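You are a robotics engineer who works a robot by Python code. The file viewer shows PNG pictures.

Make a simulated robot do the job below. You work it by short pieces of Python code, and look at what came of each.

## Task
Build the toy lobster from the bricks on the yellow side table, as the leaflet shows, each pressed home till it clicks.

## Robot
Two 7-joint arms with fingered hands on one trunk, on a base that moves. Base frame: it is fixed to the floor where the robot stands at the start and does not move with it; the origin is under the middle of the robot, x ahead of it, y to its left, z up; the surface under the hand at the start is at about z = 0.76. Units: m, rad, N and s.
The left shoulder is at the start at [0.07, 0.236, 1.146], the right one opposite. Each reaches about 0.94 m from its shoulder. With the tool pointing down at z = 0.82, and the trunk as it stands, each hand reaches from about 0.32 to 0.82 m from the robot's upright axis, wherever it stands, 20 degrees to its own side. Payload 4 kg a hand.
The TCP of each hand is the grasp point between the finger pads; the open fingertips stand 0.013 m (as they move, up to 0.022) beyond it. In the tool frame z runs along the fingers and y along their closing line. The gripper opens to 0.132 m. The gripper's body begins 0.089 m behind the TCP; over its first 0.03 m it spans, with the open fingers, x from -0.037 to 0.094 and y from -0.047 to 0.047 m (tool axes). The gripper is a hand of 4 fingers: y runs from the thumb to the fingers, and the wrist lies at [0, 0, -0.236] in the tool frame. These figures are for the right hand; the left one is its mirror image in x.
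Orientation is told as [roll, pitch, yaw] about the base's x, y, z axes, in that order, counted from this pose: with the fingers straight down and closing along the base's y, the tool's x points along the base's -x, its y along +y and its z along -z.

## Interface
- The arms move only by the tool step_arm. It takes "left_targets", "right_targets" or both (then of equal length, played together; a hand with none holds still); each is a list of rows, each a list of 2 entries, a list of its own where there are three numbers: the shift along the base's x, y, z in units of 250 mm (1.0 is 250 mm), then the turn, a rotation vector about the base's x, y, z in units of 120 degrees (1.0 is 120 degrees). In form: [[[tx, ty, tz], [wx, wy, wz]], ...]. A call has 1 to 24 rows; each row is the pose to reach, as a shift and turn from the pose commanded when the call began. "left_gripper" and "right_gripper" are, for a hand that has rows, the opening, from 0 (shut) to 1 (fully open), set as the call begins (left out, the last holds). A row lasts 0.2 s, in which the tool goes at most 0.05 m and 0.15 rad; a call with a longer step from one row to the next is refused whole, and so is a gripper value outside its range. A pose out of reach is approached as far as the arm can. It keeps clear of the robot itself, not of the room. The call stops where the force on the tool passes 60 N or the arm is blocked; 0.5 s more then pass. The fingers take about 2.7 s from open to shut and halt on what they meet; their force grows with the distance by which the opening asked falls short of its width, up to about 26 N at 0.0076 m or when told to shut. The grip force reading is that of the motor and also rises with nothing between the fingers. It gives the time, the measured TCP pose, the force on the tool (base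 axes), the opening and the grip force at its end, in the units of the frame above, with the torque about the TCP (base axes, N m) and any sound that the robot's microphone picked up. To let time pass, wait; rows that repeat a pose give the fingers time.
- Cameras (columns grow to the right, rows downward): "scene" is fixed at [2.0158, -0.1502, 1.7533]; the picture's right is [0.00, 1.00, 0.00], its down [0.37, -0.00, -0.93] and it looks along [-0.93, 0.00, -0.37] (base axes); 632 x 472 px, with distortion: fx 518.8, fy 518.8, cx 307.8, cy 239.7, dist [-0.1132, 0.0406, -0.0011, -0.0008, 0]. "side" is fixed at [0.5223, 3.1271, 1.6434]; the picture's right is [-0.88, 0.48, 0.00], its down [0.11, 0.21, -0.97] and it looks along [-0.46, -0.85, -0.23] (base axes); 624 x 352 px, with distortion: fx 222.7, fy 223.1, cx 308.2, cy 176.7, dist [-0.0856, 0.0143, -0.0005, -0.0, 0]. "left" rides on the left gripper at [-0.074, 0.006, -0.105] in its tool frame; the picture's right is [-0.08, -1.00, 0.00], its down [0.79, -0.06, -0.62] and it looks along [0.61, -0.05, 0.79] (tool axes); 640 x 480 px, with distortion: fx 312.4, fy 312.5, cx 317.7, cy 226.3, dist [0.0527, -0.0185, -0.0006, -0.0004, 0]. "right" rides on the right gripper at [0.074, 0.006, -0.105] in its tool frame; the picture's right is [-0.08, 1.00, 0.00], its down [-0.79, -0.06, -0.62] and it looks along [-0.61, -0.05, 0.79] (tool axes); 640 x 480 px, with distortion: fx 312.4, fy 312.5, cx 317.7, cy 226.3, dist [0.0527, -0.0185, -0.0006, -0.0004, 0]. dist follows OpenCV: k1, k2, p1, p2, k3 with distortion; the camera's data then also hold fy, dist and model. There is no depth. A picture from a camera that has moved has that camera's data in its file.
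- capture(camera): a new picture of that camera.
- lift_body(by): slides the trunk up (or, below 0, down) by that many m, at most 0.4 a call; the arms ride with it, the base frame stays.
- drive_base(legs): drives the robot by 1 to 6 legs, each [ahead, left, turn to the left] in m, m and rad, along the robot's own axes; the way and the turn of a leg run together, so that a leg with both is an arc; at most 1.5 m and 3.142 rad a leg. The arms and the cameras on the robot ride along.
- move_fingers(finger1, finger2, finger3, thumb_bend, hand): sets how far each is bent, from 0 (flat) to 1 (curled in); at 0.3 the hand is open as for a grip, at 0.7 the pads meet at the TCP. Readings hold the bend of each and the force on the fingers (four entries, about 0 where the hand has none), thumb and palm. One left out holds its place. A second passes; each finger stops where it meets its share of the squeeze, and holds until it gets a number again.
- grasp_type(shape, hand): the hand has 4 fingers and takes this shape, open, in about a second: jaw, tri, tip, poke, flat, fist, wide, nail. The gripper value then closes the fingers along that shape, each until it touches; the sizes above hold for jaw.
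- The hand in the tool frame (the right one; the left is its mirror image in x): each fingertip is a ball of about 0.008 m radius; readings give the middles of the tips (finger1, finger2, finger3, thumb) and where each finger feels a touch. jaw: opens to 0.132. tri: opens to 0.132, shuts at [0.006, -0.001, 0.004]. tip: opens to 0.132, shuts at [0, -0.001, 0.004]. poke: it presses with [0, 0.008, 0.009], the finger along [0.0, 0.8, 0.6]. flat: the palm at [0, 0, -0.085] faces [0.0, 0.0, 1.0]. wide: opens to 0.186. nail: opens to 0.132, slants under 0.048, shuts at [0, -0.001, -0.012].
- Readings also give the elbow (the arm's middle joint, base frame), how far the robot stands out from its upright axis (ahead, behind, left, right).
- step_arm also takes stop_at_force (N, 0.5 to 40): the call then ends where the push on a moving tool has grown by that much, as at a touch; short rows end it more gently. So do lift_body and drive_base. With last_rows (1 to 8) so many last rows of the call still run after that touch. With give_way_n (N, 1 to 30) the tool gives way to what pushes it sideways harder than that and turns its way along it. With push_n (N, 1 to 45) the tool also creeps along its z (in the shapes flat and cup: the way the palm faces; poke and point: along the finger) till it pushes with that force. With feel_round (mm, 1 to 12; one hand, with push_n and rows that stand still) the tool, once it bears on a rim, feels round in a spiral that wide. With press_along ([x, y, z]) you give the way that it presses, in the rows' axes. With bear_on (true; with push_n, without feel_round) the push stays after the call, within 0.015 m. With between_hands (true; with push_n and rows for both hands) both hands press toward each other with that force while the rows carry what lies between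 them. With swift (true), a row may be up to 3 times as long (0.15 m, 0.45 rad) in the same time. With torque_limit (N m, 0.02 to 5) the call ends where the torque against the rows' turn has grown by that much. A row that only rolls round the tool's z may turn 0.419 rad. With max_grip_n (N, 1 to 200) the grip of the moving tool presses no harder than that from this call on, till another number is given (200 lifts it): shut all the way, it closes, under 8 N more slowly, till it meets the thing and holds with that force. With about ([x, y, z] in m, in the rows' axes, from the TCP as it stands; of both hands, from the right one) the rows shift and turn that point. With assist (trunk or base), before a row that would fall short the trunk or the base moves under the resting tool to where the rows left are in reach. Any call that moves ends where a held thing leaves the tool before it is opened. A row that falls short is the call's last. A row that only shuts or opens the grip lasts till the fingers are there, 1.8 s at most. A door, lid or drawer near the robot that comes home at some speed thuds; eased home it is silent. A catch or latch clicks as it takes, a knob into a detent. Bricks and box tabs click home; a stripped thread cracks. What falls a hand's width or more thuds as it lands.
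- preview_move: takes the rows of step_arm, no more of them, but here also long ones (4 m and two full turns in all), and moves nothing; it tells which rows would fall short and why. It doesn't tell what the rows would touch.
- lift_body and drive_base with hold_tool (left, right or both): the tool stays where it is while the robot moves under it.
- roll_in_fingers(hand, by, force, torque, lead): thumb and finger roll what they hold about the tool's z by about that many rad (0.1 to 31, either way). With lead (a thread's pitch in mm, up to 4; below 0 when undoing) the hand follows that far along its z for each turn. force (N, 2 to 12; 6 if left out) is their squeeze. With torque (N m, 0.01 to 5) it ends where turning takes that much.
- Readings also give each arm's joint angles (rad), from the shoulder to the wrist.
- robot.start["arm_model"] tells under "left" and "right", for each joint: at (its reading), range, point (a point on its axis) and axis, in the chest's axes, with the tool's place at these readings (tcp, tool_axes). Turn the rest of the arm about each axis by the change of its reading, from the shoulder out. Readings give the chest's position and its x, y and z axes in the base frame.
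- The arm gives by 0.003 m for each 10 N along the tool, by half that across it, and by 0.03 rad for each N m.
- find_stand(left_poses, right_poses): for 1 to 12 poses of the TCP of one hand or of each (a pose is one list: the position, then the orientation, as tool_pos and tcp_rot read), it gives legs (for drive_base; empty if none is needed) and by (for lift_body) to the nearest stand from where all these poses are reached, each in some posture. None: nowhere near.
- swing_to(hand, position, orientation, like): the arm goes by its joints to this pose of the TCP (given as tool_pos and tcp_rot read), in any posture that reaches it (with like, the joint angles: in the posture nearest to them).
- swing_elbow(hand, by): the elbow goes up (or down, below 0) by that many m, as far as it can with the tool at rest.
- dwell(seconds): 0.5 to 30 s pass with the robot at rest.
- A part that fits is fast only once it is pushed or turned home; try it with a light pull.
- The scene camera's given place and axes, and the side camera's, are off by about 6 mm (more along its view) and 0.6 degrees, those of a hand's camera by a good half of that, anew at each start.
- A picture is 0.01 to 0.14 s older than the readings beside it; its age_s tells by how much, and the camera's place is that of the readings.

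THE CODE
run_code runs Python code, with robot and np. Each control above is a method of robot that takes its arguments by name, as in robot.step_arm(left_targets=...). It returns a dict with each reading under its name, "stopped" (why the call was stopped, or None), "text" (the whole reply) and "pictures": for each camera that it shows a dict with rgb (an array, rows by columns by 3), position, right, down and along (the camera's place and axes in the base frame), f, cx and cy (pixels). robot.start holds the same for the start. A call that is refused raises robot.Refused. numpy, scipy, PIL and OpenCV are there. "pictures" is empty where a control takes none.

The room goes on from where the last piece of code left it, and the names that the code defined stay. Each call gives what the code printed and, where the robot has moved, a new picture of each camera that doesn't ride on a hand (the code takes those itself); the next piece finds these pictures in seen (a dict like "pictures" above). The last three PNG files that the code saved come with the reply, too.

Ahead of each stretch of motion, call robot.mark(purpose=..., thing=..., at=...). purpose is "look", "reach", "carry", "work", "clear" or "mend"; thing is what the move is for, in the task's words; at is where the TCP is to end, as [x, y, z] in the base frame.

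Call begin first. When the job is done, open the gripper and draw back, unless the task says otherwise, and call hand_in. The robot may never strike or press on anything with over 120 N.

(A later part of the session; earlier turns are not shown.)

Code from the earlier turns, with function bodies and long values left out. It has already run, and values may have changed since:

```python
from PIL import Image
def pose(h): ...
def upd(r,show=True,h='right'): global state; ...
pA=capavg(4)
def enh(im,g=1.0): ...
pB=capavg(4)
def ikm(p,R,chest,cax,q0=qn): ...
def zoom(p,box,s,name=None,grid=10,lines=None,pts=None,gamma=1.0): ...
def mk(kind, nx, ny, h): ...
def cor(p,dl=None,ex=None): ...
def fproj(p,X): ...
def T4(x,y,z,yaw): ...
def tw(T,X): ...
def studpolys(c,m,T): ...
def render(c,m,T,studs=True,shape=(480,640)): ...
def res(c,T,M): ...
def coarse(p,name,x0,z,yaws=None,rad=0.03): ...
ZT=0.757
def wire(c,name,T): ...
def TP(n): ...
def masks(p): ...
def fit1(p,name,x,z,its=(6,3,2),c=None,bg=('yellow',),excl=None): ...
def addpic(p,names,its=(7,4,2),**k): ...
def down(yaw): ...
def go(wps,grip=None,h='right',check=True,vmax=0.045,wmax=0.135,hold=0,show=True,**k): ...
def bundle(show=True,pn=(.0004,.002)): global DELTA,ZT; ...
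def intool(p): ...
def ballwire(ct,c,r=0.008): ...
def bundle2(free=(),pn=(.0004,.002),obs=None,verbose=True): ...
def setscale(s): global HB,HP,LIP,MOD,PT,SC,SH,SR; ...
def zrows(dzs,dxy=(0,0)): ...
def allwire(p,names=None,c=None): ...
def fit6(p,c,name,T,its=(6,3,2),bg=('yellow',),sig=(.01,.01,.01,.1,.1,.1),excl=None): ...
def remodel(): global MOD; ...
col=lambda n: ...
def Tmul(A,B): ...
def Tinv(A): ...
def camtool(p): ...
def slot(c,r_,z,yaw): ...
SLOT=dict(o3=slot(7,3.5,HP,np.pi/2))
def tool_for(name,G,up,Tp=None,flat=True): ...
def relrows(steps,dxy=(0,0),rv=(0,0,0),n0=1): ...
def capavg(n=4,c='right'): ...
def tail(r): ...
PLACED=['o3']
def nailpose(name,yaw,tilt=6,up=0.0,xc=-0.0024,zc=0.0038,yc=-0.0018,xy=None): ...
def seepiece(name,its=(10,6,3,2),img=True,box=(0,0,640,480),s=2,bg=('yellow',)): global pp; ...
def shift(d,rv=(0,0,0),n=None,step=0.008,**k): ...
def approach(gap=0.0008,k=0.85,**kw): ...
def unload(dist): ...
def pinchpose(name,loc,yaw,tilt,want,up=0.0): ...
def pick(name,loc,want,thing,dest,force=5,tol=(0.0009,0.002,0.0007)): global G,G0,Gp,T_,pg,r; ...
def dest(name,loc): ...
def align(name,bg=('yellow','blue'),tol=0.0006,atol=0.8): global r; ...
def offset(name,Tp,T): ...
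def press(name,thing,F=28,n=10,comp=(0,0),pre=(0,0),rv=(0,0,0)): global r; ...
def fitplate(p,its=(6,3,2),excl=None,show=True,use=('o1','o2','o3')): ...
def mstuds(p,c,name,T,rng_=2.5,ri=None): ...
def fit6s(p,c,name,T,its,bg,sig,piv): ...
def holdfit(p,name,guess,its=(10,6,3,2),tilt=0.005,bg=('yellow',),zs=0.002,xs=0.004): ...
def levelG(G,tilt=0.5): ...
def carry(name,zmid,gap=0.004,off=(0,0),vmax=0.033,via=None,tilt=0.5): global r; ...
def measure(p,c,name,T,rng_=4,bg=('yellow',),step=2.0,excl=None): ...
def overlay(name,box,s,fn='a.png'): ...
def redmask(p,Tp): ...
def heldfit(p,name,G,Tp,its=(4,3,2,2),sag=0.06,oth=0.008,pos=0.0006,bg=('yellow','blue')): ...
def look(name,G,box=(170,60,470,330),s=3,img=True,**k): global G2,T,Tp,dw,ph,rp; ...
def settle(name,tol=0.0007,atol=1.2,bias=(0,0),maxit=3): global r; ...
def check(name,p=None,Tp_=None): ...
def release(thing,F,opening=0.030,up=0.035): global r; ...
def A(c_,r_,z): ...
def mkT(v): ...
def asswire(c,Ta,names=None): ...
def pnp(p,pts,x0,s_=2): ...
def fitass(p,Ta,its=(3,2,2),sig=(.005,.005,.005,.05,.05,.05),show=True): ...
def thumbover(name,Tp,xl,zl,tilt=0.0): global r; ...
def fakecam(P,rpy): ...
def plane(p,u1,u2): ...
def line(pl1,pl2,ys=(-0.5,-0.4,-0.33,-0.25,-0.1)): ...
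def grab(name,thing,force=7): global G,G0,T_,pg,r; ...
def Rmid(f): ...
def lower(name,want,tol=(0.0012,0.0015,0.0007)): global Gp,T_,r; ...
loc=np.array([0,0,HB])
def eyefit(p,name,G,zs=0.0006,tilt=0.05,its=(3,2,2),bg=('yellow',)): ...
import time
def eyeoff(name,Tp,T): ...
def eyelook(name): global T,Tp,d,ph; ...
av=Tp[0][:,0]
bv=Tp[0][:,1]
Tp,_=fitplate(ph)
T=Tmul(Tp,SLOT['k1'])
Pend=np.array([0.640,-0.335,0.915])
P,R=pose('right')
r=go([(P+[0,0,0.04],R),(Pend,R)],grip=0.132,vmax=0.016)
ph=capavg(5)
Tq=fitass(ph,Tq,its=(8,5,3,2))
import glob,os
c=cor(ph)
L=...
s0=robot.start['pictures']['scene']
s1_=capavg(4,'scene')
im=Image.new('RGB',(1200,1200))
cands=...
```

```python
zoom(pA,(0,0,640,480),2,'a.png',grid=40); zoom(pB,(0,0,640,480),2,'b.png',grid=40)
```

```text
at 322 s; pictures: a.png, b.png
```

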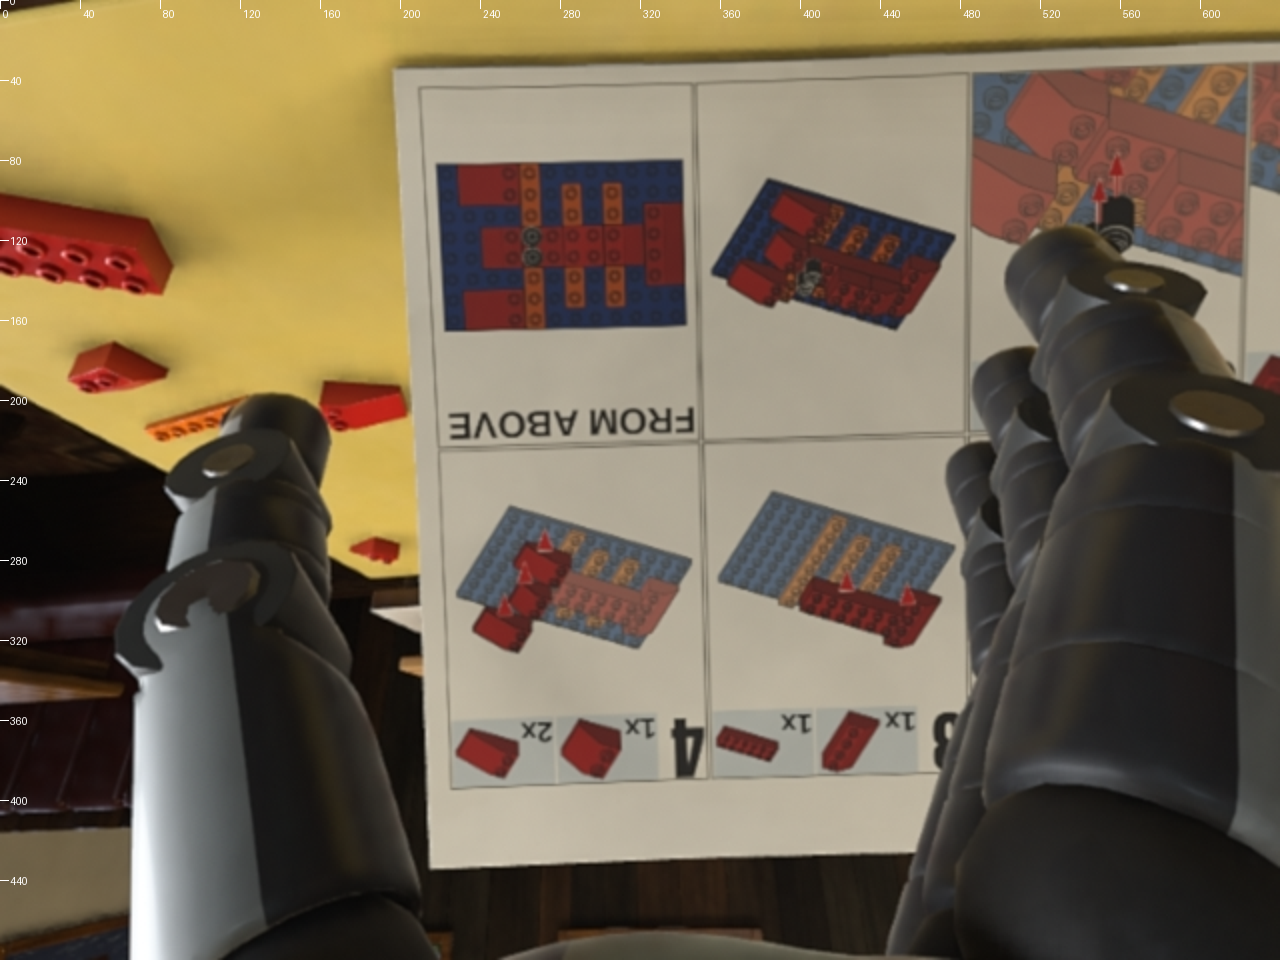

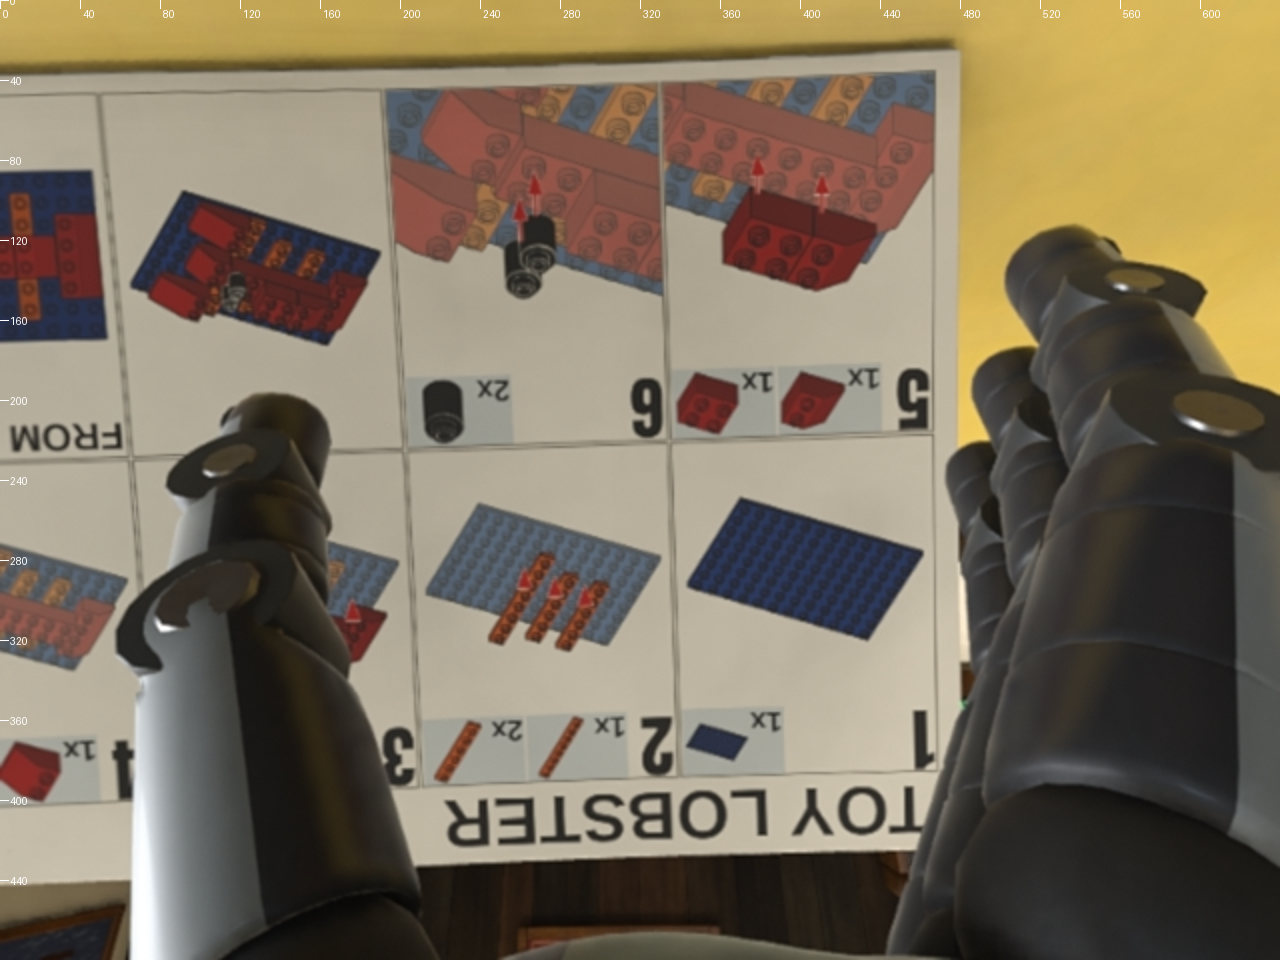

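Request:
hand_in()

```text
Handed in.
```

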